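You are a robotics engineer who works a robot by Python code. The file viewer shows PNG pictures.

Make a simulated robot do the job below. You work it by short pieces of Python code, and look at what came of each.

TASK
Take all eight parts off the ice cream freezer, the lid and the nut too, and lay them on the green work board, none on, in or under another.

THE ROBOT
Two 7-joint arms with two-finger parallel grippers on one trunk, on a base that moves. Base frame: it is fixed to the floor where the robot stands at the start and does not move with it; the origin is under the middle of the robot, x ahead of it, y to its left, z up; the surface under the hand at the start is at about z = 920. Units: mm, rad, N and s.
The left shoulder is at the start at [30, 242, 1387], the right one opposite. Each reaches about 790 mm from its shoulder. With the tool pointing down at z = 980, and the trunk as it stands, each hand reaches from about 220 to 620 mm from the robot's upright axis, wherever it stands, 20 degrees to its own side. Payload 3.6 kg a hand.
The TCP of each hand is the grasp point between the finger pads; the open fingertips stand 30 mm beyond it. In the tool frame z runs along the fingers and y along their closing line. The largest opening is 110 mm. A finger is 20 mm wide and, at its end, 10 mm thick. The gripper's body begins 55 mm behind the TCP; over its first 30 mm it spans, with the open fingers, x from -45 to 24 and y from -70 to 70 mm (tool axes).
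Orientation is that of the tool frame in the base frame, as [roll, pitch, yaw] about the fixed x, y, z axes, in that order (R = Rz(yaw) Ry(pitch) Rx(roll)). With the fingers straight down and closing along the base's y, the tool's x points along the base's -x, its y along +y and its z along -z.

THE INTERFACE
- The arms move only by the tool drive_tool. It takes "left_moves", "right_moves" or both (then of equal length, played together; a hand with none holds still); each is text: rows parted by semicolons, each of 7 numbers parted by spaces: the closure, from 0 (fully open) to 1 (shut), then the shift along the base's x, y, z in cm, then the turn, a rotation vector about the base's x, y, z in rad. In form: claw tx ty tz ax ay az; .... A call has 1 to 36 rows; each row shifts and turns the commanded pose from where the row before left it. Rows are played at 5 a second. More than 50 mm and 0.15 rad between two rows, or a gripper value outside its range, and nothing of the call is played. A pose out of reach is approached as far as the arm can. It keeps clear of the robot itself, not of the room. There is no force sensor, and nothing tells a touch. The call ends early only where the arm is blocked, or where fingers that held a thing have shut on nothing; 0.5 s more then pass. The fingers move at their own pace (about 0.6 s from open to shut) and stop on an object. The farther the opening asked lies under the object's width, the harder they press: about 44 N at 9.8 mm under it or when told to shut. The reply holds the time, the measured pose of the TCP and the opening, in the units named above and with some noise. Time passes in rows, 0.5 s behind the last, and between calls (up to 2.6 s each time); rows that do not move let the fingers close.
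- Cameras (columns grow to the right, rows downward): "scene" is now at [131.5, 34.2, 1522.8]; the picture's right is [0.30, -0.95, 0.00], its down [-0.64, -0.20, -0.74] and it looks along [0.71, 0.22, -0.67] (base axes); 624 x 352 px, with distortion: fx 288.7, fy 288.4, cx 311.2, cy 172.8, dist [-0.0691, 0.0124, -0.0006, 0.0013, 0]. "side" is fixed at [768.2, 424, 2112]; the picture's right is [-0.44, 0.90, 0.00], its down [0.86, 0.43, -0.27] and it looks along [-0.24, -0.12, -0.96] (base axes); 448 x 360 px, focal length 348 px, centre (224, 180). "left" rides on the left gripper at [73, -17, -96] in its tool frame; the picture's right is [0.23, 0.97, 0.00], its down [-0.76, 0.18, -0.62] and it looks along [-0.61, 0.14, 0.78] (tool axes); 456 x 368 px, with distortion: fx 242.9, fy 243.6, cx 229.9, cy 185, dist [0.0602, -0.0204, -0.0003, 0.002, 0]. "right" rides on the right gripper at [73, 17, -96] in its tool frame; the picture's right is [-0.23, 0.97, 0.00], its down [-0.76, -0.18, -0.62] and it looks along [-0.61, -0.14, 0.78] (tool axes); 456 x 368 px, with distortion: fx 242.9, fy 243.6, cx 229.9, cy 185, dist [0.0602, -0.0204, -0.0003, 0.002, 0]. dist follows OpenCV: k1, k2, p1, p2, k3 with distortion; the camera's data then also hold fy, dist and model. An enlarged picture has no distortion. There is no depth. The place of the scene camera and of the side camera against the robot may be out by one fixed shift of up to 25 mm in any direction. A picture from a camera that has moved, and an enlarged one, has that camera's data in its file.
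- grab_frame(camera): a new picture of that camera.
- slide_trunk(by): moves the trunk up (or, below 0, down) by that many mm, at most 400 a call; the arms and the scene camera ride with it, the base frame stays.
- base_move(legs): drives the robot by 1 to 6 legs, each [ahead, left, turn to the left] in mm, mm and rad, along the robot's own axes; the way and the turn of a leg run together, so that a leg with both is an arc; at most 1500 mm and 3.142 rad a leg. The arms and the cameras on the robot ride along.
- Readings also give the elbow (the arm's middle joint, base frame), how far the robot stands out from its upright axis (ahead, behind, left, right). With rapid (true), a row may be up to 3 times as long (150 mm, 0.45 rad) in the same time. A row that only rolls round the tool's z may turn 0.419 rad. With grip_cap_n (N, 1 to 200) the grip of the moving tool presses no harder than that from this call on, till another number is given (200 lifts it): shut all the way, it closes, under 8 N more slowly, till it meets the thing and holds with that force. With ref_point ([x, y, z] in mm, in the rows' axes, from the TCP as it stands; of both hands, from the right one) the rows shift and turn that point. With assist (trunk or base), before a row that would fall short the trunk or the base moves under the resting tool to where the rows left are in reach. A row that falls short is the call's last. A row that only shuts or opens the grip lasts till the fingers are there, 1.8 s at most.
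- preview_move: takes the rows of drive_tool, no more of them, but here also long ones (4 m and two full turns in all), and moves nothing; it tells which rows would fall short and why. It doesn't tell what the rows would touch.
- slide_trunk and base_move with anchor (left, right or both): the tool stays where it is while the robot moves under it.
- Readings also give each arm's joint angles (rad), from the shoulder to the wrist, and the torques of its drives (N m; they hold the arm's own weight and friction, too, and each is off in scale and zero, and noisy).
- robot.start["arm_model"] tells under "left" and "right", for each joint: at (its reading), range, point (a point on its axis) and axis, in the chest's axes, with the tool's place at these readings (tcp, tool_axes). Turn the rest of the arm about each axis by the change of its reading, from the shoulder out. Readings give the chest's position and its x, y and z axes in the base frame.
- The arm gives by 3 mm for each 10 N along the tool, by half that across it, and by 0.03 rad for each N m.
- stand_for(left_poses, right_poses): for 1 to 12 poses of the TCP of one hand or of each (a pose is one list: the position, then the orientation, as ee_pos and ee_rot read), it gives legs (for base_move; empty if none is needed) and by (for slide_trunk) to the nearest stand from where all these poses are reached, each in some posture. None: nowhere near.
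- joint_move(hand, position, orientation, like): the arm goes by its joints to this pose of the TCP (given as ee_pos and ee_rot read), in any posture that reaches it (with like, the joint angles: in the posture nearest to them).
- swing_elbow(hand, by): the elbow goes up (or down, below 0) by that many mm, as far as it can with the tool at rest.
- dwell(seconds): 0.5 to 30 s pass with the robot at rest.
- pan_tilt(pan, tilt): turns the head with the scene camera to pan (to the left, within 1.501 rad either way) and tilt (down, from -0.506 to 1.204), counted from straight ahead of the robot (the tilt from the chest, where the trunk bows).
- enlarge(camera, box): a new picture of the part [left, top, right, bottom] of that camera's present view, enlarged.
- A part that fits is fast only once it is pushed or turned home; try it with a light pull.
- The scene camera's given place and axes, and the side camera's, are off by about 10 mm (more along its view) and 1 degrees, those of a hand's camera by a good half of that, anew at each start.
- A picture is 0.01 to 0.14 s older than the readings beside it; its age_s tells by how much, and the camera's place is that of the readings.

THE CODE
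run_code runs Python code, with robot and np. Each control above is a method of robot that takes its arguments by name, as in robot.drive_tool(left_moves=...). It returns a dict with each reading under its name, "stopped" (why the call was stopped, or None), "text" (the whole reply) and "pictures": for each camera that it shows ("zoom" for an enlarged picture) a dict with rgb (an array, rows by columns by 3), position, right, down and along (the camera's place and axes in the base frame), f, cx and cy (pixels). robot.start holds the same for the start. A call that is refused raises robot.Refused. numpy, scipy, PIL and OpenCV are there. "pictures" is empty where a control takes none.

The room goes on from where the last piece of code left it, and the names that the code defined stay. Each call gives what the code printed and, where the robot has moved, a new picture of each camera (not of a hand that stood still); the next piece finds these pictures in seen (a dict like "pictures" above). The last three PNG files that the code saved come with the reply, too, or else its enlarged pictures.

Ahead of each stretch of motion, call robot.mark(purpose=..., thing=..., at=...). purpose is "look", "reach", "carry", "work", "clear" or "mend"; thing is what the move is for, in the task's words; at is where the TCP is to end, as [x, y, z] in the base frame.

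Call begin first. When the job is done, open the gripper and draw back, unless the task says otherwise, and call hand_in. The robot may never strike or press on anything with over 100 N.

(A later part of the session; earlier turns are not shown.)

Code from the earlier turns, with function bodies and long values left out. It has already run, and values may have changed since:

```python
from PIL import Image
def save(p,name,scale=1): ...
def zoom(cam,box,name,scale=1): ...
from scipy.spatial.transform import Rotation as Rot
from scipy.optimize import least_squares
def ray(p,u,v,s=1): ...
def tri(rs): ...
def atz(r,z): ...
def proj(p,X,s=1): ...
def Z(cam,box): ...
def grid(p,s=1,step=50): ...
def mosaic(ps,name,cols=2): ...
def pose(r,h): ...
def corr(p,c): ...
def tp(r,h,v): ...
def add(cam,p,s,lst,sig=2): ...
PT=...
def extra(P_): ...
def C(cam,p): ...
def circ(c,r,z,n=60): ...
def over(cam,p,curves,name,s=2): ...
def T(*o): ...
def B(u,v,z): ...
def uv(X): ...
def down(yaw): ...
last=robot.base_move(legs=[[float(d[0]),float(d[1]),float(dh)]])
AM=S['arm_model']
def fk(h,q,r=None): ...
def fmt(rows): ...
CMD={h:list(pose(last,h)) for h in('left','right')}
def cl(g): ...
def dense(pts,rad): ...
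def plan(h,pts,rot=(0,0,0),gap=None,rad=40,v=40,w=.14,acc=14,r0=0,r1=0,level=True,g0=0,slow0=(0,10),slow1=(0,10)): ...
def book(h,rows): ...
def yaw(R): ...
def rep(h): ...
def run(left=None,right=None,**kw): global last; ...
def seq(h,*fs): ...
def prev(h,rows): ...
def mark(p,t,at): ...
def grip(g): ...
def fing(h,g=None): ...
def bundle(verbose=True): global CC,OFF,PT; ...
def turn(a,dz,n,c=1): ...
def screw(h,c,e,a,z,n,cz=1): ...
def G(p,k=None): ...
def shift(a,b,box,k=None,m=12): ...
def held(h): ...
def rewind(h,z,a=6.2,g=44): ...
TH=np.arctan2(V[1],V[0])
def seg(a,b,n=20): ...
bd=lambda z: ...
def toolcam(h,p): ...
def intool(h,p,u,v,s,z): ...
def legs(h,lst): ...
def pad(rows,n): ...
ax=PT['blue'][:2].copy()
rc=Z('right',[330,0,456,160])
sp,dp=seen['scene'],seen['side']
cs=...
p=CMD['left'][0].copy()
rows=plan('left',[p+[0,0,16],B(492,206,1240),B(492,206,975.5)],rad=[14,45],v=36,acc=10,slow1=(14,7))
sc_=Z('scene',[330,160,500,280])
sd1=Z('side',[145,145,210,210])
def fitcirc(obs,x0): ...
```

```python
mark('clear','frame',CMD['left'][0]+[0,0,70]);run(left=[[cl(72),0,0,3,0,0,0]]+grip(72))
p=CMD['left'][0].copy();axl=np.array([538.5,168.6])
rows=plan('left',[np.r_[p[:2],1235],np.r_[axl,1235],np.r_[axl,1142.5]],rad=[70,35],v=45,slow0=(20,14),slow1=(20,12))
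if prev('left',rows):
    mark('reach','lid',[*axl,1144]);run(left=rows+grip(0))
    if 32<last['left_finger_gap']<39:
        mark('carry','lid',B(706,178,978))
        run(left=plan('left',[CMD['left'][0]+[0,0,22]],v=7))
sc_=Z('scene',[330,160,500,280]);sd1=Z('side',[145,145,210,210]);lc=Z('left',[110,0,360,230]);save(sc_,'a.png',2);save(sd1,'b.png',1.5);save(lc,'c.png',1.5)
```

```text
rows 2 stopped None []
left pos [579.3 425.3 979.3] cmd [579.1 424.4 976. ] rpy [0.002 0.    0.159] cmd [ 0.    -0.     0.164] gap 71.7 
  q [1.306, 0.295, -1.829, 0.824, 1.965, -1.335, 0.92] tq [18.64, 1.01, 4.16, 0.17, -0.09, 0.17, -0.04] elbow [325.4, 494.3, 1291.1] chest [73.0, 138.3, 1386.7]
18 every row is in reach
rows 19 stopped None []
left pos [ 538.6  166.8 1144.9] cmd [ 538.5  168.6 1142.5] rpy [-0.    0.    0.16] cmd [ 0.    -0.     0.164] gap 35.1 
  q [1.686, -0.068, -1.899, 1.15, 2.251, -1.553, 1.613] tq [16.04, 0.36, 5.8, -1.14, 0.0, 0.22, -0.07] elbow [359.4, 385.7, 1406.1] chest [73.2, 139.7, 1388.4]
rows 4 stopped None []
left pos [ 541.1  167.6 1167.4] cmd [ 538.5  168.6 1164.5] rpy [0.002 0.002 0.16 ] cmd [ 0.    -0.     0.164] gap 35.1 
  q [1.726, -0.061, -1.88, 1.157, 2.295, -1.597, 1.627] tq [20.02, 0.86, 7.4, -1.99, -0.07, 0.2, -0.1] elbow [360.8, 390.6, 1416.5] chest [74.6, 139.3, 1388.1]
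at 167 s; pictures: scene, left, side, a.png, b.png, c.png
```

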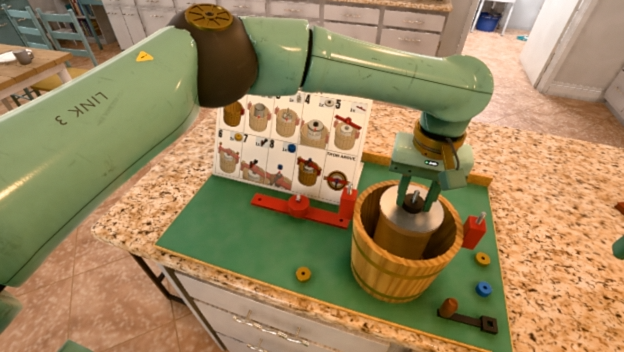

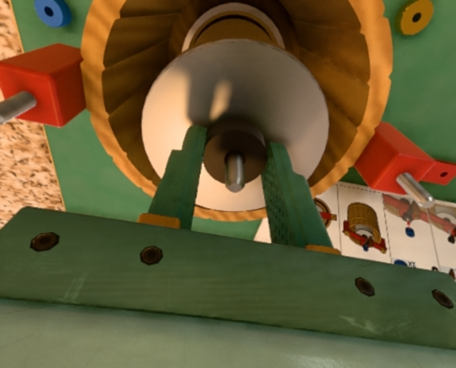

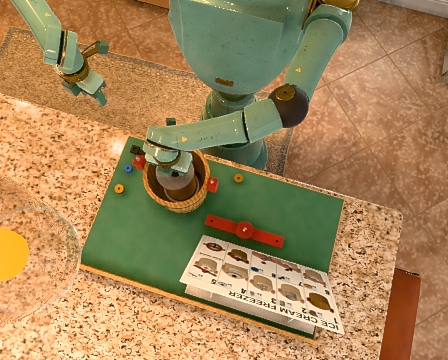

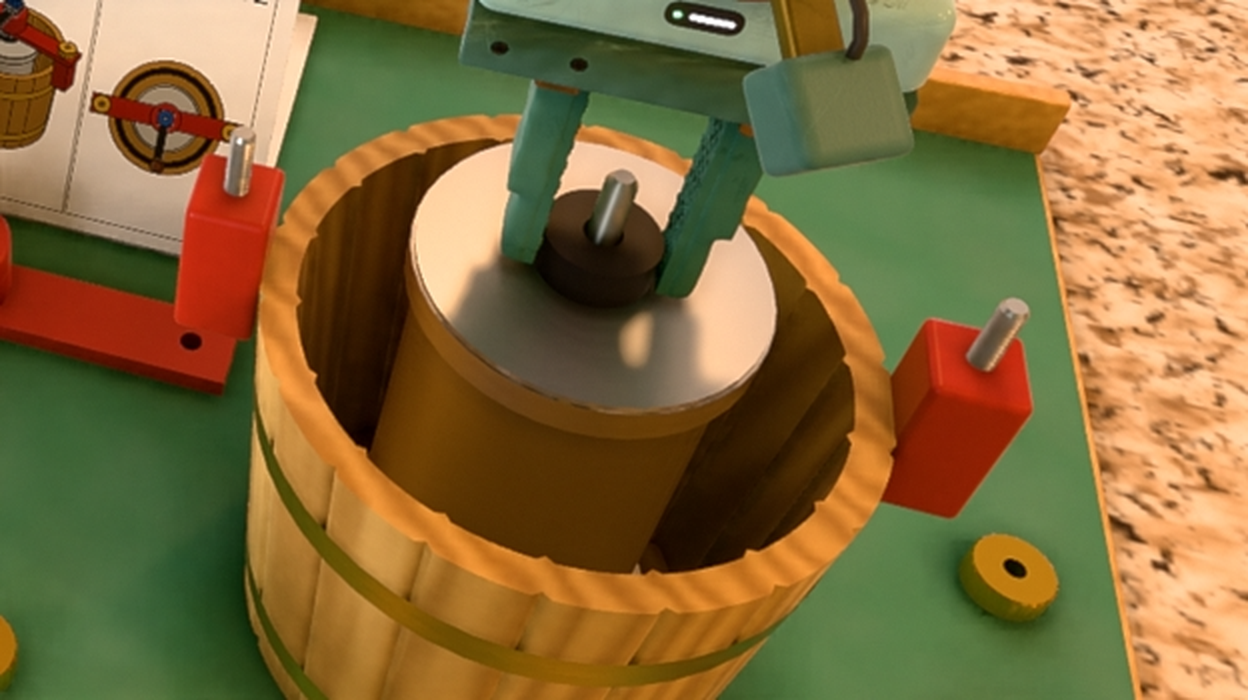

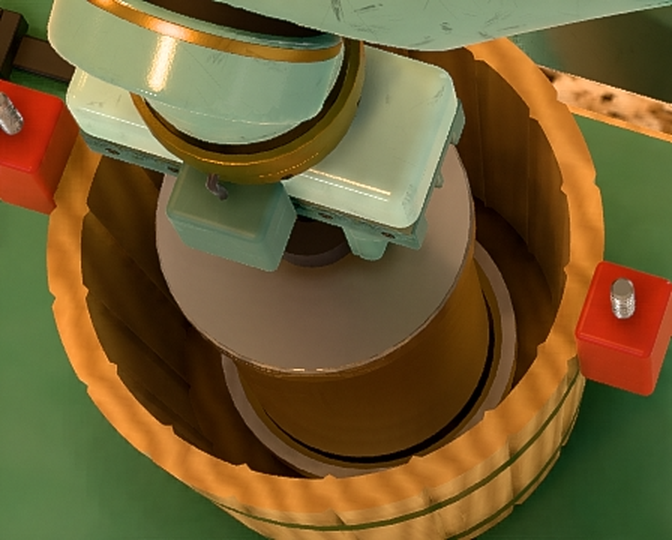

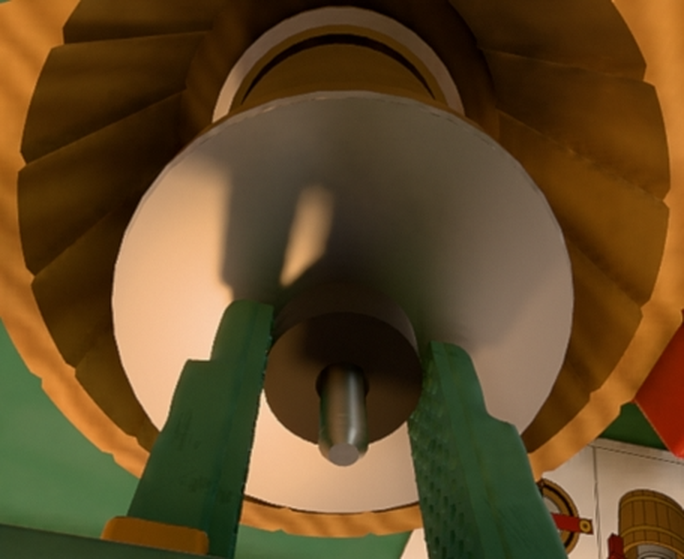

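```python
def axd(cam,p,u,v,s,c):
    o,d=ray(C(cam,p),u,v,s);n=np.array([-d[1],d[0]]);n/=np.linalg.norm(n);t=(np.array(c[:2])-o[:2])@d[:2]/(d[:2]@d[:2]);return round(float((np.array(c[:2])-o[:2])@n),1),round(float(o[2]+t*d[2]),1)
cc=[539.5,167.6]
for uvp in((407,310),(373,452),(700,433),(639,566),(406,275),(745,392)): print(uvp,axd('scene',sc_,*uvp,2,cc))
def oncyl(cam,p,u,v,s,c,r):
    o,d=ray(C(cam,p),u,v,s);e=o[:2]-np.array(c[:2]);a=d[:2]@d[:2];b=e@d[:2];t=(-b-np.sqrt(b*b-a*(e@e-r*r)))/a;return (o+t*d).round(1)
print('skirt bottom',oncyl('scene',sc_,560,425,2,cc,54.8),'lid top',oncyl('scene',sc_,570,399,2,cc,54.8))
print('can bottom',oncyl('side',sd1,420,443,1.5,cc,50.5),oncyl('left',lc,340,44,1.5,cc,50.5))
def side_R(phi,pitch):
    a=TH+phi;z=np.array([np.cos(a)*np.cos(pitch),np.sin(a)*np.cos(pitch),-np.sin(pitch)]);x=np.array([np.cos(a)*np.sin(pitch),np.sin(a)*np.sin(pitch),np.cos(pitch)])
    return Rot.from_matrix(np.c_[x,np.cross(z,x),z])
def ik(h,t,R,q0,w=.5):
    lo,hi=np.array(AM[h]['range']).T
    def f(q):
        p,M,_=fk(h,q);return np.r_[p-t,200*Rot.from_matrix(M@R.as_matrix().T).as_rotvec(),w*(q-q0)]
    o=least_squares(f,np.clip(q0,lo+1e-3,hi-1e-3),bounds=(lo,hi));return o.x,np.linalg.norm(o.fun[:6])
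rep('right');q0=np.array(last['right_joint angles']);q1=q0.copy();q1[6]+=np.pi
for phi in(.3,.5):
  for pit in(0,.3):
    R=side_R(phi,pit);zz=R.apply([0,0,1]);q=q1
    for t in(np.r_[cc,1165]-120*zz,np.r_[cc,1165]-15*zz,np.r_[cc,1310]-15*zz,B(490,112,1310)-15*zz,B(490,112,1068)-15*zz):
        q,e=ik('right',t,R,q);print(phi,pit,q.round(2),round(e,1),uv(fk('right',q)[2][3]))
```

```text
(407, 310) (-50.4, 1089.5)
(373, 452) (-49.2, 1005.8)
(700, 433) (48.0, 1085.7)
(639, 566) (49.6, 1006.5)
(406, 275) (-53.6, 1106.9)
(745, 392) (54.1, 1113.5)
skirt bottom [ 485.   161.9 1122.8] lid top [ 485.   162.  1135.6]
can bottom [569.8 208.  967.8] [ 491.9  150.7 1014.4]
right pos [ 476.   -99.9 1268.9] cmd [ 477.4 -101.2 1270. ] rpy [-0.006  0.002 -0.106] cmd [-0.     0.    -0.113] gap 50.0 
  q [2.234, 1.129, -2.077, 2.107, -1.888, 1.834, -2.534] tq [10.52, -3.86, 7.84, -1.3, 0.05, 0.02, 0.1] elbow [310.9, -339.9, 1470.5] chest [74.6, 139.3, 1388.1]
0.3 0 [-0.53 -0.21 -0.3   2.36 -2.86  0.4  -0.8 ] 0.0 [ 123.  -454.7 1116.2]
0.3 0 [-0.2  -0.4  -0.19  2.07 -2.86  0.51 -0.94] 1.1 [ 177.9 -353.7 1103.5]
0.3 0 [-0.01 -0.4  -0.16  2.27 -2.86  0.81 -0.98] 50.4 [ 177.9 -300.3 1101.4]
0.3 0 [ 0.16 -0.4  -0.61  1.72 -2.86  0.22 -0.68] 108.0 [ 189.5 -256.8 1112.7]
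0.3 0 [ 0.22 -0.4  -0.87  1.06 -1.57 -0.77 -1.25] 0.0 [ 194.9 -245.9 1118. ]
0.3 0.3 [ 2.49 -0.4  -2.48  2.5  -2.86  1.53  2.56] 62.2 [ 192.3 -123.5 1591.3]
0.3 0.3 [ 2.25 -0.27 -2.57  2.11 -2.86  1.37  2.31] 68.0 [ 154.3  -66.5 1547.7]
0.3 0.3 [ 2.61  0.01 -2.49  2.28 -2.86  1.12  2.26] 31.3 [  68.5 -129.8 1639.5]
0.3 0.3 [ 2.24 -0.4  -2.1   1.65 -2.75  1.4   1.82] 0.0 [ 199.4  -86.6 1542.2]
0.3 0.3 [ 1.64 -0.4  -2.29  1.36 -2.86  1.21  1.78] 67.8 [ 197.1  -38.3 1380.6]
0.5 0 [-0.37  0.22 -0.29  2.36 -2.86  0.42 -0.39] 0.0 [  -9.3 -406.9 1094.1]
0.5 0 [-0.06 -0.01 -0.31  2.07 -2.86  0.53 -0.55] 0.0 [  63.7 -316.9 1074.6]
0.5 0 [ 0.08 -0.4  -0.08  2.28 -2.86  1.11 -1.05] 30.8 [ 176.  -272.4 1103.4]
0.5 0 [ 0.22 -0.4  -0.6   1.73 -2.86  0.41 -0.69] 79.7 [ 189.4 -239.3 1116.9]
0.5 0 [ 0.11 -0.4  -0.67  1.2  -1.94 -0.3  -1.3 ] 0.0 [ 190.6 -271.6 1110.4]
0.5 0.3 [-0.3  -0.23 -0.03  2.5  -2.86  1.23 -1.04] 29.5 [ 121.3 -388.1 1091. ]
0.5 0.3 [-0.06 -0.29 -0.08  2.12 -2.86  1.05 -1.05] 33.2 [ 142.2 -314.1 1087.8]
0.5 0.3 [ 1.72  0.79 -1.63  2.28 -2.86  1.12  1.02] 34.3 [-147.7  -74.8 1413.9]
0.5 0.3 [ 2.28 -0.32 -2.16  1.75 -2.86  1.18  1.97] 0.0 [ 175.1  -82.1 1556.1]
0.5 0.3 [ 1.68 -0.4  -2.34  1.37 -2.86  1.04  1.81] 67.0 [ 196.2  -37.7 1389.9]
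at 167 s; pictures: none, as the robot has not moved
```

```python
rng=np.random.default_rng(0)
def sols(h,t,R,n=40):
    lo,hi=np.array(AM[h]['range']).T;out=[]
    for i in range(n):
        q0=np.r_[rng.uniform(0,2.2),rng.uniform(0,1),rng.uniform(-2.2,-.5),1.7,rng.uniform(-2.8,2.8),rng.uniform(-2,2),rng.uniform(-3,3)]
        q,e=ik(h,t,R,q0,.2)
        if e<.5: out.append((np.minimum(q-lo,hi-q).min(),q,uv(fk(h,q)[2][3])))
    return sorted(out,key=lambda a:-a[0])
for phi,pit in((.5,0),(.5,.35),(.8,0),(.8,.35)):
    R=side_R(phi,pit);zz=R.apply([0,0,1]);print('---',phi,pit)
    for n,t in(('pre',np.r_[cc,1170]-105*zz),('grip',np.r_[cc,1170]-12*zz),('up',np.r_[cc,1270]-12*zz),('over',B(490,112,1270)-12*zz),('place',B(490,112,1068)-12*zz)):
        s=sols('right',t,R,14)
        for sg in(1,-1):
            for m,q,el in [a for a in s if a[1][5]*sg>0][:1]: print(n,round(m,2),q.round(2),el)
```

```text
--- 0.5 0
pre 0.17 [ 0.02  0.7  -0.77  2.34  2.23  0.65  1.01] [-134.5 -294.7 1136.2]
pre 0.17 [-0.13  0.55 -0.58  2.34 -0.37 -0.51 -2.19] [ -98.6 -332.8 1113. ]
grip 0.44 [ 1.17  0.68 -1.87  2.08  2.02  1.27  1.56] [-121.1  -80.8 1272. ]
grip 0.44 [ 0.1   0.3  -0.57  2.08 -0.07 -0.5  -2.54] [ -25.2 -268.7 1087.4]
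up 0.23 [ 1.36  0.74 -1.77  2.28  2.33  1.3   1.38] [-135.5  -72.3 1323.3]
up 0.23 [ 0.31  0.33 -0.59  2.28  0.19 -0.92 -2.43] [ -32.8 -207.3 1105.9]
over 0.31 [ 1.37 -0.09 -1.75  1.7   2.39  1.6   1.22] [ 110.9  -17.3 1312.4]
over 0.32 [ 0.98 -0.08 -1.4   1.7  -0.1  -1.39 -1.46] [ 109.6  -62.8 1211.9]
place 0.24 [ 0.49 -0.16 -1.26  1.18  1.64  0.84  1.48] [ 130.1 -174.5 1119.2]
place 0.26 [ 0.86 -0.14 -1.8   1.18 -0.5  -1.26 -0.84] [ 127.2  -95.3 1178.1]
--- 0.5 0.35
grip 0.21 [ 1.43  0.67 -1.94  2.19  2.65  1.23  1.38] [-118.9  -58.  1333.8]
grip 0.33 [ 0.38  0.44 -0.74  2.19  0.36 -1.16 -2.28] [ -61.4 -194.6 1121.5]
up 0.1 [ 0.34 -0.09 -0.34  2.31  2.76  1.7  -0.56] [  90.6 -193.9 1101.6]
up 0.2 [ 1.67  0.72 -1.83  2.31  0.54 -1.27 -1.18] [-128.8  -59.3 1397.6]
over 0.02 [ 0.6  -0.39 -0.9   1.71  2.36  1.51  0.06] [ 192.2 -151.  1161.3]
over 0.26 [ 1.76 -0.14 -1.86  1.71  0.81 -1.47 -0.91] [ 126.7  -14.2 1428.6]
place 0.2 [ 1.24 -0.2  -2.05  1.37  2.66  1.33  1.54] [ 141.5  -40.1 1268.6]
place 0.3 [ 0.86 -0.1  -1.59  1.37 -0.04 -1.21 -1.35] [ 115.   -89.3 1180.5]
--- 0.8 0
pre 0.3 [ 1.14  1.08 -1.91  2.22  1.67  0.77  2.09] [-209.5 -163.4 1303.6]
pre 0.3 [ 0.06  0.86 -0.6   2.22 -0.02 -0.11 -2.37] [-173.9 -282.4 1172.3]
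grip 0.51 [ 0.78  0.81 -1.33  2.    2.1   0.45  1.75] [-152.7 -147.4 1219.4]
grip 0.51 [ 0.38  0.65 -0.82  2.    0.07 -0.22 -2.41] [-118.1 -204.5 1148.5]
up 0.32 [ 1.38  0.88 -1.75  2.2   2.34  0.69  1.75] [-169.1  -99.  1335.4]
up 0.32 [ 0.63  0.74 -0.87  2.2   0.29 -0.52 -2.23] [-140.9 -158.1 1196.6]
over 0.37 [ 1.48  0.06 -1.83  1.76  2.49  1.14  1.55] [  66.1   -5.7 1343.3]
over 0.48 [ 1.08  0.08 -1.44  1.76 -0.09 -0.97 -1.55] [  58.1  -41.9 1235.2]
place 0.38 [ 0.96 -0.02 -1.86  1.25  1.89  0.92  1.91] [  88.6  -71.1 1195.2]
place 0.41 [ 0.77  0.01 -1.57  1.25 -0.99 -0.7  -0.96] [  80.6 -105.8 1156.7]
--- 0.8 0.35
pre 0.12 [ 1.9   0.98 -2.42  2.4   2.48  0.71  1.8 ] [-193.9 -123.6 1422.7]
pre 0.12 [ 0.13  0.61 -0.3   2.4   1.06 -1.09 -2.86] [-119.1 -259.6 1130.7]
grip 0.3 [ 1.67  0.72 -2.2   2.11  2.56  0.72  1.79] [-132.8  -61.9 1388.6]
grip 0.4 [ 0.71  0.76 -1.05  2.11  0.57 -0.72 -2.34] [-142.5 -147.  1208.1]
up 0.03 [ 1.21  0.86 -1.31  2.23 -2.84  0.83  0.68] [-163.2 -100.9 1309.6]
up 0.28 [ 1.06  0.82 -1.13  2.23  0.82 -0.9  -2.16] [-155.8 -107.2 1278.6]
over 0.0 [ 0.71 -0.21 -0.88  1.77  2.86  1.35 -0.03] [ 140.5 -112.1 1166.7]
over 0.46 [ 1.39  0.06 -1.52  1.77  0.6  -1.16 -1.6 ] [  65.1   -9.  1324. ]
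place 0.19 [ 0.92  0.03 -1.6   1.43  2.67  0.8   1.13] [  74.4  -72.1 1191.8]
place 0.41 [ 1.1   0.   -1.82  1.43 -0.05 -0.86 -1.3 ] [  81.6  -45.1 1232.3]
at 167 s; pictures: none, as the robot has not moved
```

```python
def box(x,y,z,st=10): return np.array(np.meshgrid(*[np.linspace(a,b,max(2,int((b-a)/st)+1)) for a,b in(x,y,z)])).reshape(3,-1).T
def hand(h,g):
    s=1 if h=='right' else -1
    a=np.linspace(0,2*np.pi,16);w=np.array([[45*np.cos(t),45*np.sin(t),z] for t in a for z in range(-230,-109,15)])
    return np.r_[box((-10,10),(g/2,g/2+11),(5,30)),box((-10,10),(-g/2-11,-g/2),(5,30)),box((-12,12),(g/2,g/2+17),(-60,5)),box((-12,12),(-g/2-17,-g/2),(-60,5)),box((-24,24),(-70,70),(-110,-55)),box((-45,-24),(-20,20),(-100,-58)),box((55,98),(s*17-20,s*17+20),(-125,-82)),w]
def cyl(P_,c,r,z0,z1):
    a=np.linalg.norm(P_[:,:2]-np.array(c[:2]),axis=1)-r;b=np.maximum(z0-P_[:,2],P_[:,2]-z1)
    return np.where((a<0)&(b<0),np.maximum(a,b),np.hypot(np.maximum(a,0),np.maximum(b,0))).min()
def tubd(P_): return min([cyl(P_,ax,100,900,1101)]+[f for n in('nutL','nutR') for f in(cyl(P_,PT[n],20,1078,1132),cyl(P_,PT[n],4,1130,1158))])
from scipy.spatial import cKDTree
LIFT=88;zl_=1142.5+LIFT;zg=1099+LIFT-18
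LH=cKDTree(np.r_[axl,zl_+2]+CMD['left'][1].apply(hand('left',36)));HR=hand('right',110)
for phi,pit,back,dz in((.55,0,110,10),(.55,.12,110,0),(.4,.1,110,0),(.7,.1,130,0)):
    R=side_R(phi,pit);zz=R.apply([0,0,1]);t=np.r_[cc,zg+dz]-back*zz
    for like in([1.1,.9,-1.8,2.3,-.2,-1,-1.3],[.6,.8,-1.2,2.3,0,-.9,-1.8]):
        q,e=ik('right',t,R,np.array(like));o=[]
        for s in np.linspace(0,1,21):
            p,M,js=fk('right',q0+(q-q0)*s);P_=p+HR@M.T;o.append([tubd(P_),cyl(P_,cc,55,1000,1200),LH.query(P_)[0].min(),*uv(p)])
        o=np.array(o);print(phi,pit,q.round(2),round(e,1),'clear tub/can/left',o[:,:3].min(0).round(0),'mid',o[10,3:],'elbow',uv(js[3]))
    P_=np.r_[cc,zg]-13*zz+R.apply(HR);print('   at grip: tub',round(tubd(P_)),'left',round(LH.query(P_)[0].min()),' at place: tub',round(tubd(B(490,112,zg-LIFT-14)-13*zz+R.apply(HR))))
```

```text
0.55 0 [ 0.93  0.97 -1.76  2.37 -0.63 -1.18 -1.  ] 0.0 clear tub/can/left [34.  5. 17.] mid [ 211.7    7.8 1197.3] elbow [-188.3 -159.7 1259.2]
0.55 0 [ 0.31  0.92 -1.08  2.37 -0.65 -0.81 -1.43] 0.0 clear tub/can/left [34. 11. 23.] mid [ 236.5  -17.5 1206. ] elbow [-179.5 -239.9 1189.7]
   at grip: tub 15 left 33  at place: tub 27
0.55 0.12 [ 0.98  0.99 -1.74  2.43 -0.39 -1.16 -1.14] 0.0 clear tub/can/left [34.  5. 15.] mid [ 218.3   -3.  1216.2] elbow [-191.2 -155.3 1270.6]
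0.55 0.12 [ 0.39  0.93 -1.09  2.43 -0.33 -0.9  -1.6 ] 0.0 clear tub/can/left [34. 18.  6.] mid [ 243.3  -25.9 1231.5] elbow [-182.8 -227.  1199.1]
   at grip: tub 21 left 29  at place: tub 27
0.4 0.1 [ 0.85  0.84 -1.67  2.44 -0.3  -1.48 -1.15] 0.0 clear tub/can/left [48.  5.  7.] mid [ 250.3   -4.5 1225.2] elbow [-159.1 -146.9 1228. ]
0.4 0.1 [ 0.32  0.77 -1.11  2.44 -0.38 -1.16 -1.59] 0.0 clear tub/can/left [48. 16.  7.] mid [ 272.4  -30.8 1232.3] elbow [-146.4 -230.5 1159.9]
   at grip: tub 28 left 32  at place: tub 34
0.7 0.1 [ 1.03  1.16 -1.79  2.4  -0.7  -0.82 -1.02] 0.0 clear tub/can/left [32. 12. 31.] mid [1.7540e+02 1.0000e+00 1.1939e+03] elbow [-222.1 -188.5 1301.9]
0.7 0.1 [ 0.29  1.09 -0.95  2.4  -0.5  -0.53 -1.54] 0.0 clear tub/can/left [32. 21. 25.] mid [ 208.3  -24.9 1215.2] elbow [-214.3 -253.  1233.4]
   at grip: tub 12 left 24  at place: tub 17
at 167 s; pictures: none, as the robot has not moved
```

```python
LH0=cKDTree(pose(last,'left')[0]+CMD['left'][1].apply(hand('left',36)))
PHI,PIT=.48,.1;RG=side_R(PHI,PIT);zz=RG.apply([0,0,1]);pre=np.r_[cc,zg]-100*zz;print(uv(pre))
res=[]
for u_ in(60,100,140):
  for v_ in(0,20,40):
    for z_ in(1170,1200):
      for phi in(.48,.7):
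        t=B(u_,v_,z_);q,e=ik('right',t,side_R(phi,PIT),np.array([.8,1.0,-1.6,2.3,-.4,-1,-1.3]));o=[]
        if e>.5: continue
        for s in np.linspace(0,1,15):
            p,M,js=fk('right',q0+(q-q0)*s);P_=p+HR@M.T;o.append([tubd(P_),cyl(P_,cc,55,1000,1136),LH0.query(P_)[0].min(),*p])
        o=np.array(o);L_=np.linalg.norm(np.diff(o[:,3:],axis=0),axis=1).sum()+np.linalg.norm(t-pre)
        res.append((round(L_),u_,v_,z_,phi,o[:,:3].min(0).round(0),q.round(2)))
for r in sorted(res,key=lambda a:a[0]): print(r)
```

```text
[ 199.1   36.8 1179. ]
(333, 100, 40, 1170, 0.7, array([25., 59., 23.]), array([ 0.83,  1.33, -1.56,  2.3 , -1.09, -0.58, -0.74]))
(335, 100, 20, 1170, 0.7, array([35., 59., 34.]), array([ 0.81,  1.37, -1.59,  2.35, -1.1 , -0.63, -0.75]))
(335, 140, 40, 1170, 0.7, array([21., 57., 11.]), array([ 0.81,  1.21, -1.54,  2.33, -0.83, -0.65, -1.  ]))
(337, 60, 40, 1200, 0.7, array([39., 86., 41.]), array([ 0.89,  1.49, -1.54,  2.32, -1.29, -0.49, -0.5 ]))
(337, 140, 20, 1170, 0.7, array([36., 60., 19.]), array([ 0.79,  1.24, -1.57,  2.38, -0.86, -0.7 , -1.  ]))
(340, 60, 40, 1170, 0.7, array([22., 76., 52.]), array([ 0.88,  1.44, -1.62,  2.25, -1.37, -0.56, -0.43]))
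(340, 100, 40, 1200, 0.7, array([51., 78., 17.]), array([ 0.85,  1.38, -1.49,  2.37, -0.95, -0.53, -0.86]))
(341, 100, 20, 1200, 0.7, array([57., 78., 29.]), array([ 0.83,  1.42, -1.53,  2.43, -0.97, -0.58, -0.84]))
(342, 60, 20, 1200, 0.7, array([42., 86., 47.]), array([ 0.86,  1.54, -1.56,  2.38, -1.31, -0.53, -0.5 ]))
(346, 100, 0, 1170, 0.7, array([48., 60., 46.]), array([ 0.79,  1.4 , -1.63,  2.4 , -1.12, -0.67, -0.74]))
(346, 140, 40, 1200, 0.7, array([40., 74.,  2.]), array([ 0.86,  1.25, -1.5 ,  2.4 , -0.68, -0.63, -1.11]))
(347, 60, 20, 1170, 0.7, array([24., 75., 55.]), array([ 0.85,  1.48, -1.63,  2.3 , -1.38, -0.6 , -0.44]))
(347, 140, 0, 1170, 0.7, array([51., 63., 23.]), array([ 0.77,  1.26, -1.6 ,  2.43, -0.88, -0.74, -0.99]))
(348, 140, 20, 1200, 0.7, array([52., 87.,  2.]), array([ 0.83,  1.28, -1.53,  2.46, -0.71, -0.68, -1.1 ]))
(349, 100, 0, 1200, 0.7, array([67., 78., 42.]), array([ 0.81,  1.45, -1.57,  2.48, -1.01, -0.62, -0.83]))
(354, 60, 0, 1200, 0.7, array([46., 85., 55.]), array([ 0.82,  1.58, -1.58,  2.43, -1.33, -0.57, -0.5 ]))
(357, 140, 0, 1200, 0.7, array([67., 87.,  5.]), array([ 0.81,  1.31, -1.56,  2.51, -0.74, -0.72, -1.09]))
(361, 60, 0, 1170, 0.7, array([32., 74., 60.]), array([ 0.8 ,  1.51, -1.64,  2.35, -1.39, -0.64, -0.45]))
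(401, 140, 40, 1170, 0.48, array([29., 45.,  1.]), array([ 0.76,  1.12, -1.54,  2.4 , -0.55, -1.03, -1.11]))
(402, 140, 20, 1170, 0.48, array([41., 62.,  1.]), array([ 0.72,  1.14, -1.56,  2.45, -0.59, -1.08, -1.11]))
(405, 100, 20, 1170, 0.48, array([45., 74., 14.]), array([ 0.74,  1.29, -1.58,  2.44, -0.73, -0.97, -0.97]))
(405, 100, 40, 1170, 0.48, array([39., 61.,  7.]), array([ 0.76,  1.26, -1.55,  2.39, -0.69, -0.92, -0.98]))
(409, 60, 20, 1170, 0.48, array([46., 69., 28.]), array([ 0.76,  1.42, -1.6 ,  2.4 , -0.9 , -0.88, -0.79]))
(409, 60, 40, 1170, 0.48, array([39., 71., 17.]), array([ 0.78,  1.39, -1.57,  2.36, -0.87, -0.83, -0.81]))
(411, 100, 0, 1170, 0.48, array([57., 73., 18.]), array([ 0.71,  1.31, -1.61,  2.48, -0.77, -1.02, -0.96]))
(412, 140, 0, 1170, 0.48, array([57., 73.,  3.]), array([ 0.68,  1.16, -1.59,  2.49, -0.62, -1.13, -1.1 ]))
(413, 60, 20, 1200, 0.48, array([69., 86., 31.]), array([ 0.8 ,  1.48, -1.57,  2.48, -0.8 , -0.84, -0.87]))
(414, 60, 0, 1170, 0.48, array([52., 68., 41.]), array([ 0.73,  1.45, -1.64,  2.45, -0.94, -0.93, -0.77]))
(414, 60, 40, 1200, 0.48, array([65., 88., 21.]), array([ 0.83,  1.44, -1.53,  2.43, -0.76, -0.79, -0.89]))
(414, 100, 40, 1200, 0.48, array([62., 80.,  3.]), array([ 0.82,  1.3 , -1.52,  2.46, -0.57, -0.91, -1.06]))
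(414, 140, 40, 1200, 0.48, array([49., 65.,  1.]), array([ 0.81,  1.15, -1.51,  2.47, -0.43, -1.05, -1.18]))
at 167 s; pictures: none, as the robot has not moved
```

```python
t=B(95,-2,1190);R=side_R(.7,PIT)
q,e=ik('right',t,R,np.array([.85,1.2,-1.65,2.4,-.8,-.8,-1.0]));print(q.round(2),e)
mark('reach','can',np.r_[cc,zg]-13*zz)
last=robot.joint_move(hand='right',position=[float(a) for a in t],orientation=[float(a) for a in R.as_euler('xyz')],like=[float(a) for a in q])
print(last['text']);CMD['right']=[t,R];print((pose(last,'right')[1]*R.inv()).as_rotvec().round(3),pose(last,'right')[0]-t)
```

```text
[ 0.85  1.46 -1.65  2.45 -1.09 -0.64 -0.76] 0.0023786024295010615
clock: 170.6
left_ee_pos: [541.2, 167.2, 1167.1]
left_ee_rot: [3.14, -0.002, -2.982]
left_finger_gap: 35.1
left_joint angles: [1.728, -0.061, -1.88, 1.159, 2.295, -1.597, 1.628]
left_joint torques: [20.16, 1.58, 7.55, -1.98, 0.02, 0.09, -0.09]
left_elbow: [362.0, 387.2, 1419.0]
right_ee_pos: [439.4, -2.9, 1189.8]
right_ee_rot: [3.138, -1.472, 0.866]
right_finger_gap: 50.0
right_joint angles: [0.846, 1.459, -1.632, 2.456, -1.089, -0.639, -0.757]
right_joint torques: [6.25, 8.4, 5.83, 3.2, -0.46, -0.7, 0.11]
right_elbow: [232.1, -387.9, 1344.7]
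trunk travel left (down, up): [-500.0, 263.0]
robot x, y, heading: [62.6, 141.6, 0.175]
stands out: [529.0, 323.0, 298.0, 614.0]
chest position: [73.2, 138.1, 1387.3]
chest axes: [[0.984, 0.1759, -0.0285], [-0.176, 0.9844, 0.0003], [0.0281, 0.0048, 0.9996]]
head pan, tilt: [0.305, 0.737]
[ 0.001 -0.001 -0.001] [ 0.83271888 -1.72798669 -0.2       ]
at 171 s; pictures: scene, right, side
```

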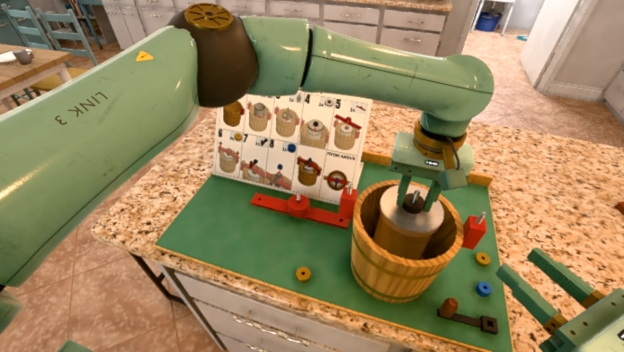

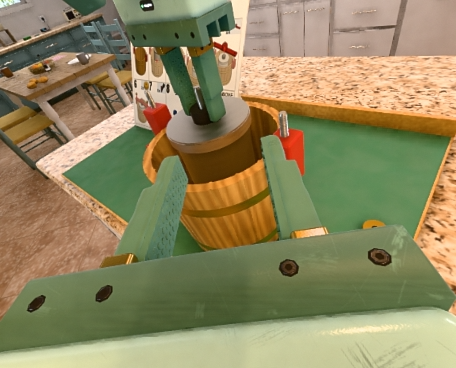

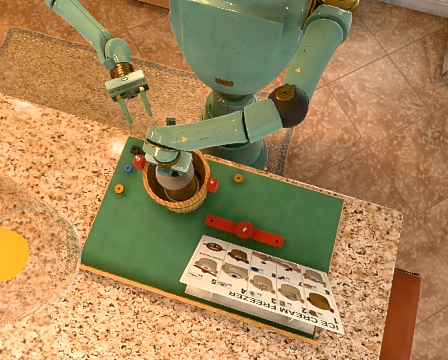

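```python
rv=(RG*CMD['right'][1].inv()).as_rotvec()
rr=plan('right',[pre-25*zz,pre+8*zz],rot=rv,gap=110,level=False,v=20,acc=8,rad=25,r1=15)
lr=plan('left',[np.r_[axl,zl_]],rot=(0,0,-.3),v=9,acc=4)
gp=np.r_[cc,zg]-13*zz;cp=B(492,112,zg-LIFT-14)-13*zz
rest=seq('right',lambda:rr,lambda:legs('right',[(gp,0),(gp+[0,0,100],0),(B(330,35,zg+100)-13*zz,0),(B(450,50,zg+100)-13*zz,0),(B(492,112,zg+90)-13*zz,0),(cp,0),(cp-90*zz,0)]))
if prev('right',rest) and prev('left',lr):
    n=max(len(rr),len(lr));run(left=pad(lr,n),right=pad(rr,n))
    rc=Z('right',[60,0,400,275]);sc_=Z('scene',[330,130,560,330])
    pl=pose(last,'left')[0];cur=fing('right')+[circ(pl,49.8,zg),circ(pl,54.8,pl[2]-33),circ(pl,54.8,pl[2]-46),[np.r_[pl[:2],1100],np.r_[pl[:2],1240]]]
    over('right',rc,cur,'a.png',2.2);over('scene',sc_,cur,'b.png',2)
```

```text
16 right hand would fall short: row 12, 13, 14 (row 12: the arm would meet the robot's body; short by 10.0 mm and 0.0 rad; another posture of the arm reaches the last pose; with assist the robot looks for a place from which the rows are in reach)
at 171 s; pictures: scene, side
```

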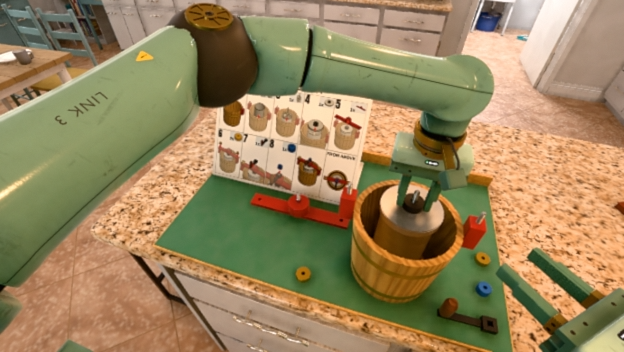

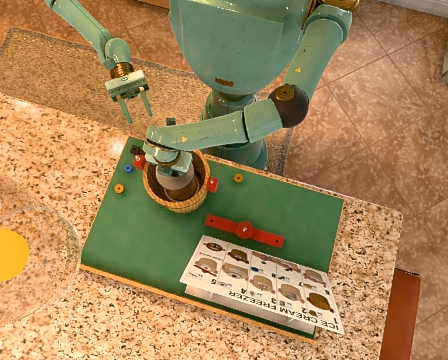

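```python
if prev('right',rr) and prev('left',lr):
    n=max(len(rr),len(lr));run(left=pad(lr,n),right=pad(rr,n))
    rc=Z('right',[60,0,400,275]);sc_=Z('scene',[330,130,560,330])
    pl=pose(last,'left')[0];cur=fing('right')+[circ(pl,49.8,zg),circ(pl,54.8,pl[2]-33),circ(pl,54.8,pl[2]-46),[np.r_[pl[:2],1100],np.r_[pl[:2],1240]]]
    over('right',rc,cur,'a.png',2.2);over('scene',sc_,cur,'b.png',2)
```

```text
9 every row is in reach
10 every row is in reach
rows 10 stopped None []
left pos [ 537.3  167.9 1231.6] cmd [ 538.5  168.6 1230.5] rpy [ 0.001 -0.003 -0.142] cmd [ 0.    -0.    -0.136] gap 35.1 
  q [1.808, -0.04, -1.773, 1.169, 2.388, -1.759, 1.398] tq [17.28, 1.5, 6.12, -1.41, 0.0, 0.08, -0.16] elbow [359.7, 396.5, 1446.0] chest [73.9, 139.1, 1386.9]
right pos [ 466.9  112.9 1179.3] cmd [ 466.3  112.7 1178.2] rpy [-0.027  1.474 -2.522] cmd [ 0.     1.471 -2.498] gap 109.6 
  q [0.815, 0.89, -1.56, 2.381, -0.356, -1.216, -1.23] tq [9.51, 4.33, 6.29, 3.36, -0.8, -0.34, 0.05] elbow [324.8, -290.6, 1234.3] chest [73.9, 139.1, 1386.9]
at 173 s; pictures: scene, right, left, side, a.png, b.png
```

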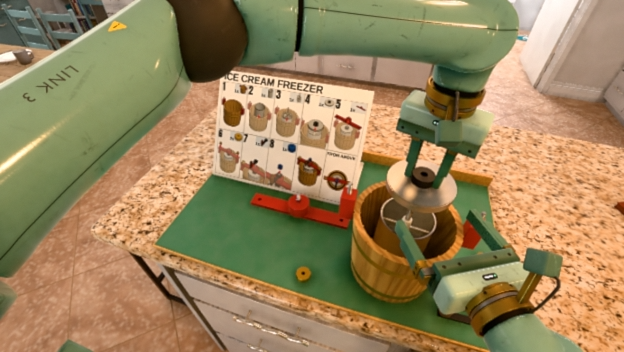

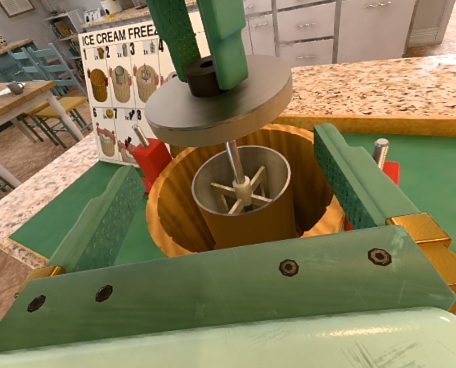

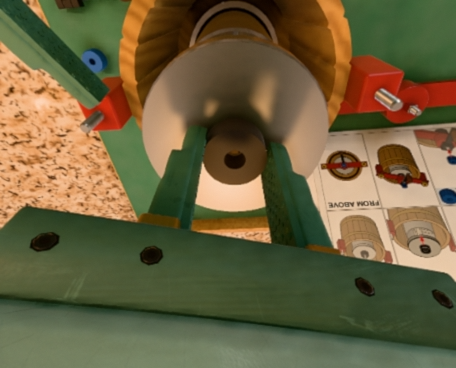

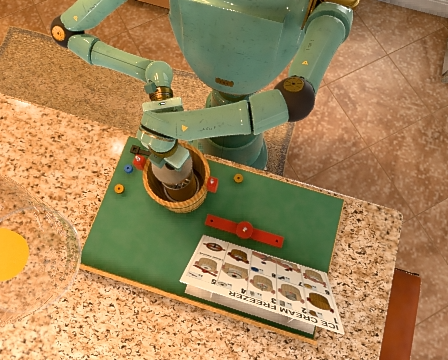

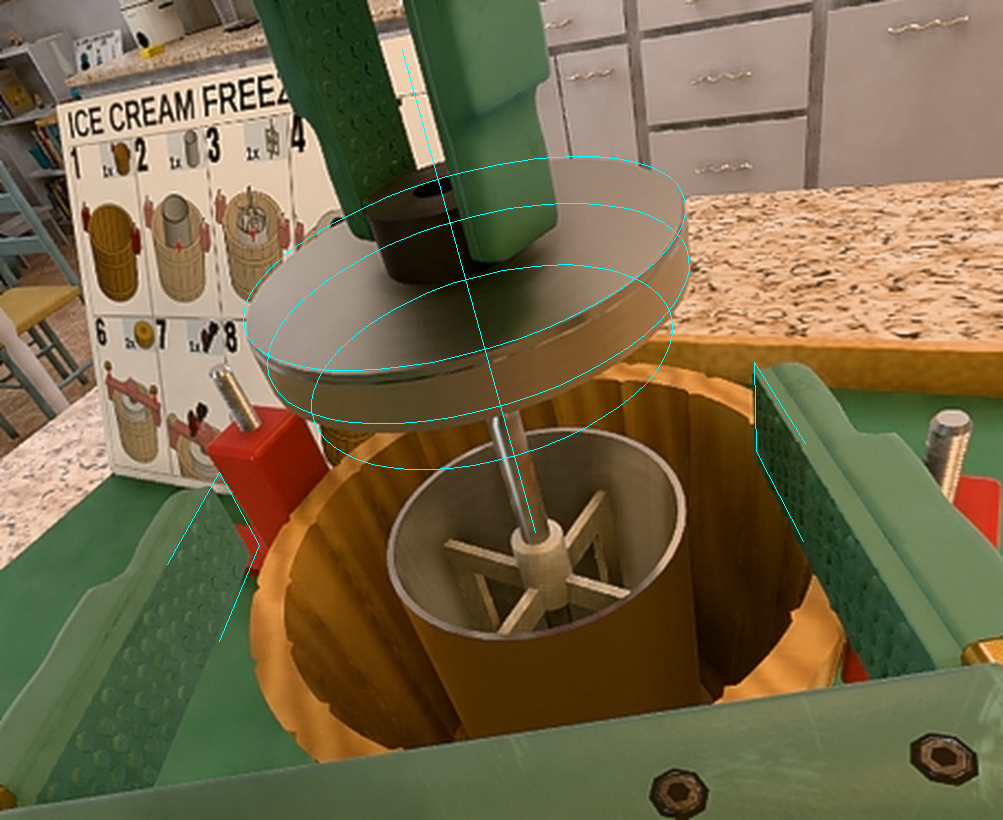

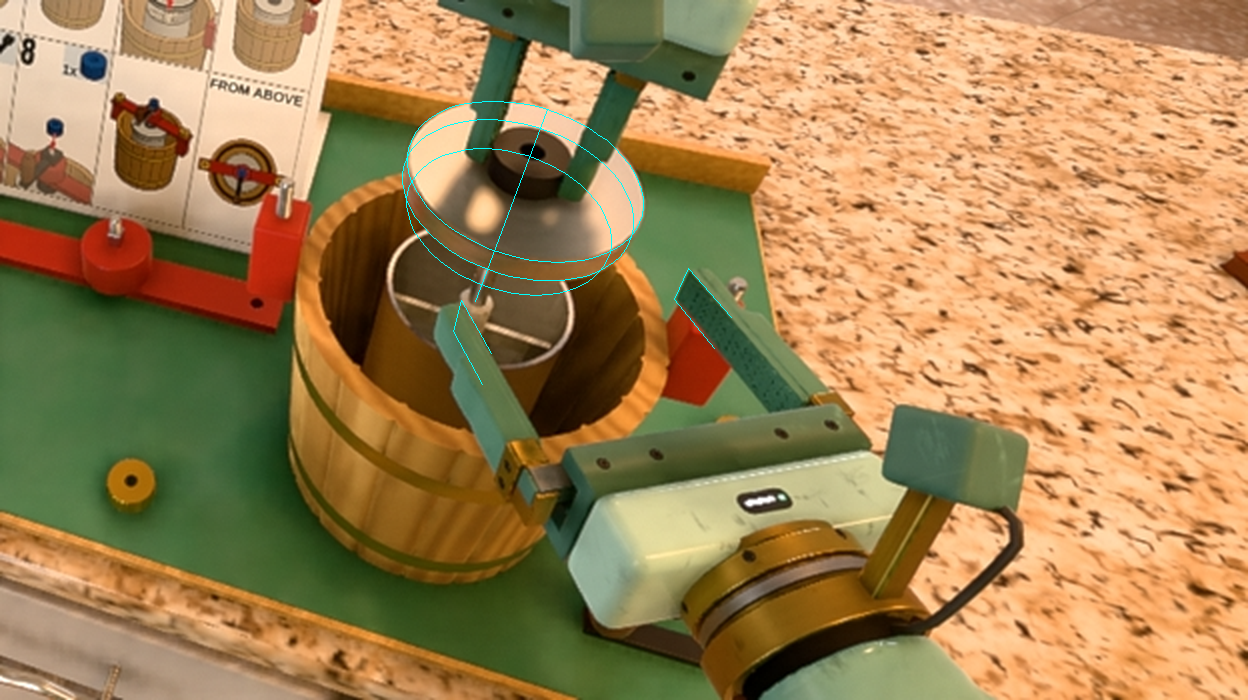

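```python
p=CMD['left'][0].copy();y0=yaw(CMD['left'][1])[2]
rows=plan('left',[B(300,135,1250),B(470,150,1245),B(706,176,1130),B(706,176,974.5)],rot=(0,0,TH+.1-y0),rad=[25,60,60],r1=60,v=42,acc=11,slow1=(14,7))
if prev('left',rows):
    mark('carry','lid',B(706,176,977));run(left=rows)
rc=Z('right',[150,95,340,250]);sc_=Z('scene',[350,170,470,270]);sd1=Z('side',[145,145,210,210])
save(rc,'a.png',2);save(sc_,'b.png',2);save(sd1,'c.png',2)
```

```text
21 every row is in reach
rows 21 stopped None []
left pos [512.6 630.8 980.2] cmd [514.6 630.7 974.5] rpy [-0.002  0.002  0.254] cmd [ 0.    -0.     0.263] gap 35.1 
  q [1.278, 0.693, -1.789, 0.85, 2.026, -1.286, 0.595] tq [13.31, 1.57, 3.17, 0.26, 0.04, 0.1, 0.01] elbow [256.3, 598.2, 1302.5] chest [73.2, 138.2, 1387.6]
at 177 s; pictures: scene, left, side, a.png, b.png, c.png
```

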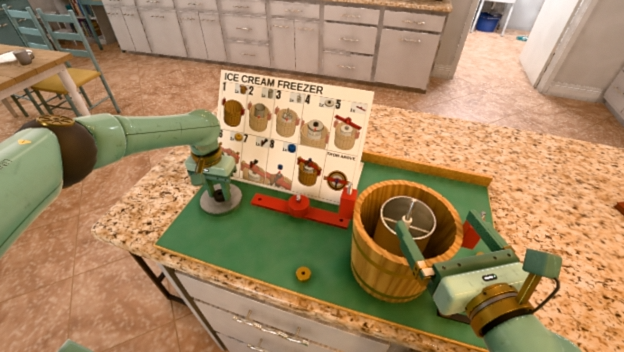

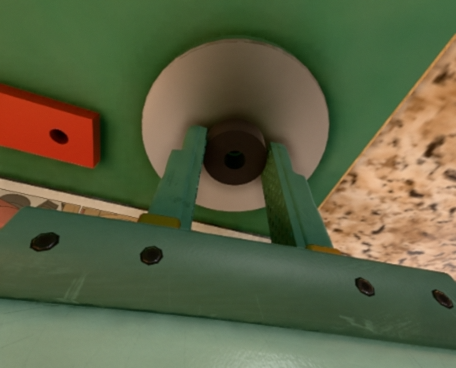

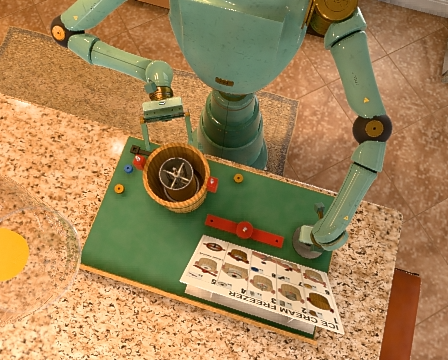

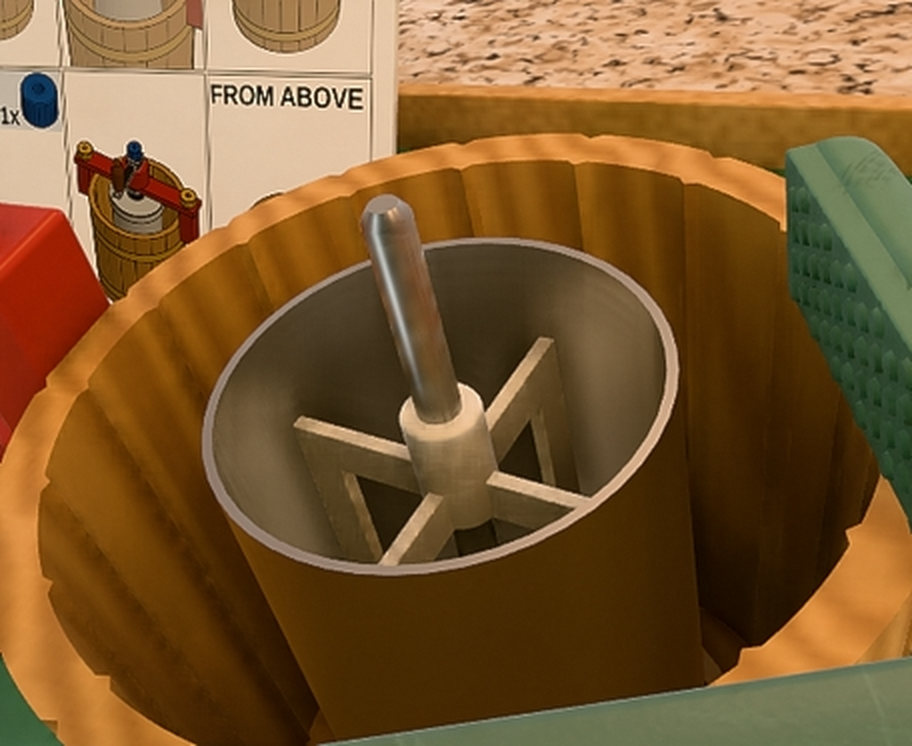

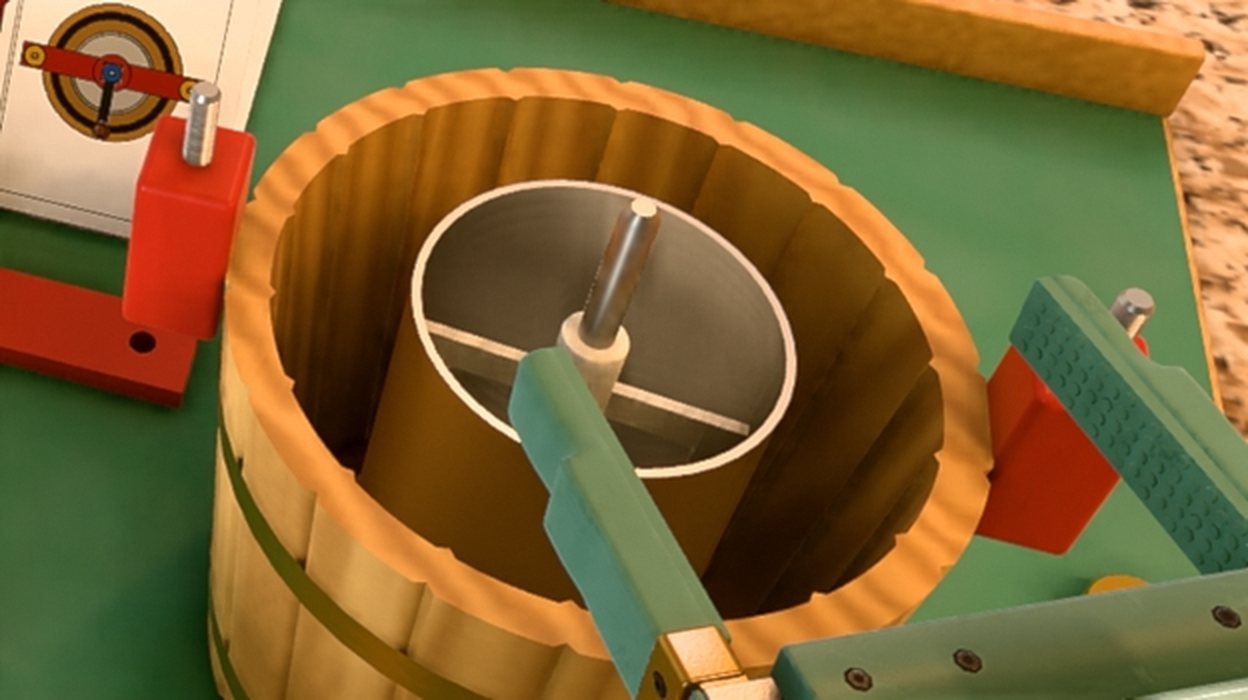

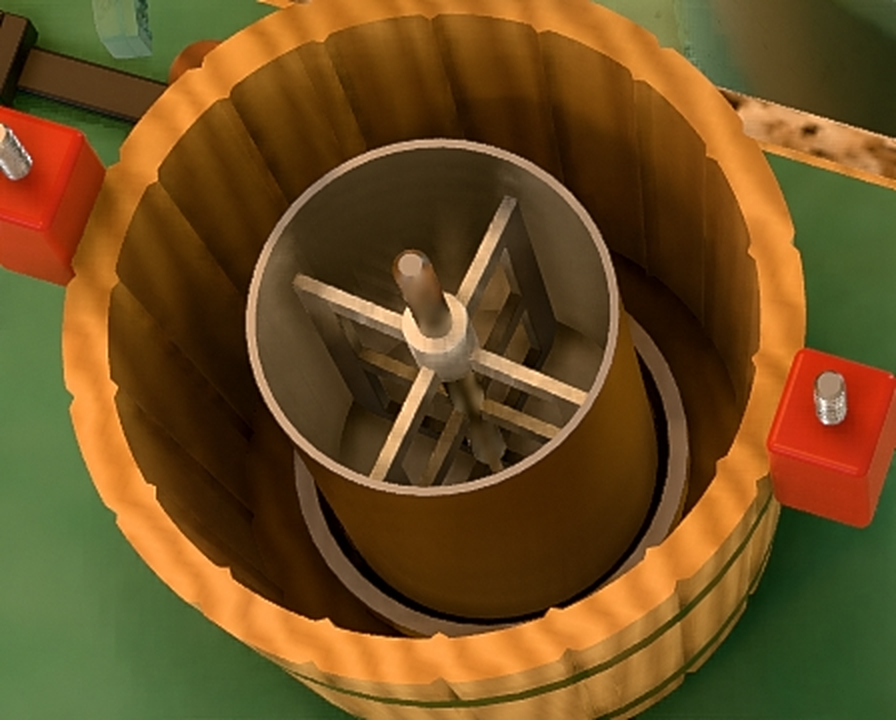

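```python
print('shaft top',T(('scene',sc_,644,207,2),('side',sd1,411,264,2),('right',rc,384,203,2)))
print('collar',fitcirc([('scene',sc_,2,[(559,335),(630,340),(598,361)]),('right',rc,2,[(399,418),(483,405),(442,438)]),('side',sd1,2,[(402,325),(467,325),(433,352)])],[539,168,1103,9]))
print('can rim',fitcirc([('scene',sc_,2,[(411,285),(555,180),(797,360),(660,477),(720,235)]),('right',rc,2,[(202,440),(490,238),(680,370),(385,576),(560,528)]),('side',sd1,2,[(247,318),(440,139),(620,310),(425,495)])],[539,168,1108,50]))
print('blade far',uv(T(('right',rc,545,340,2),('side',sd1,378,478,2))[0]),'blade R',uv(T(('scene',sc_,748,432,2),('side',sd1,297,281,2))[0]))
a1=Z('side',[163,160,195,190]);a2=Z('right',[128,40,172,76]);a3=Z('scene',[288,86,308,104]);a4=Z('side',[245,268,285,300])
mosaic([a1,a2,a3,a4],'a.png');Image.open('a.png').resize((1872,1119),Image.LANCZOS).save('a.png')
```

```text
shaft top (array([ 538.6,  167.1, 1149.9]), [1.0, 0.2, 0.9])
collar (array([ 538.6,  166.9, 1097.9,    9.1]), np.float64(1.7))
can rim (array([ 538.8,  167.4, 1104.7,   50. ]), np.float64(1.6))
blade far [ 240.2  166.5 1079.8] blade R [ 200.5  120.2 1079.9]
a.png 624 373
at 177 s; pictures: a.png
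```

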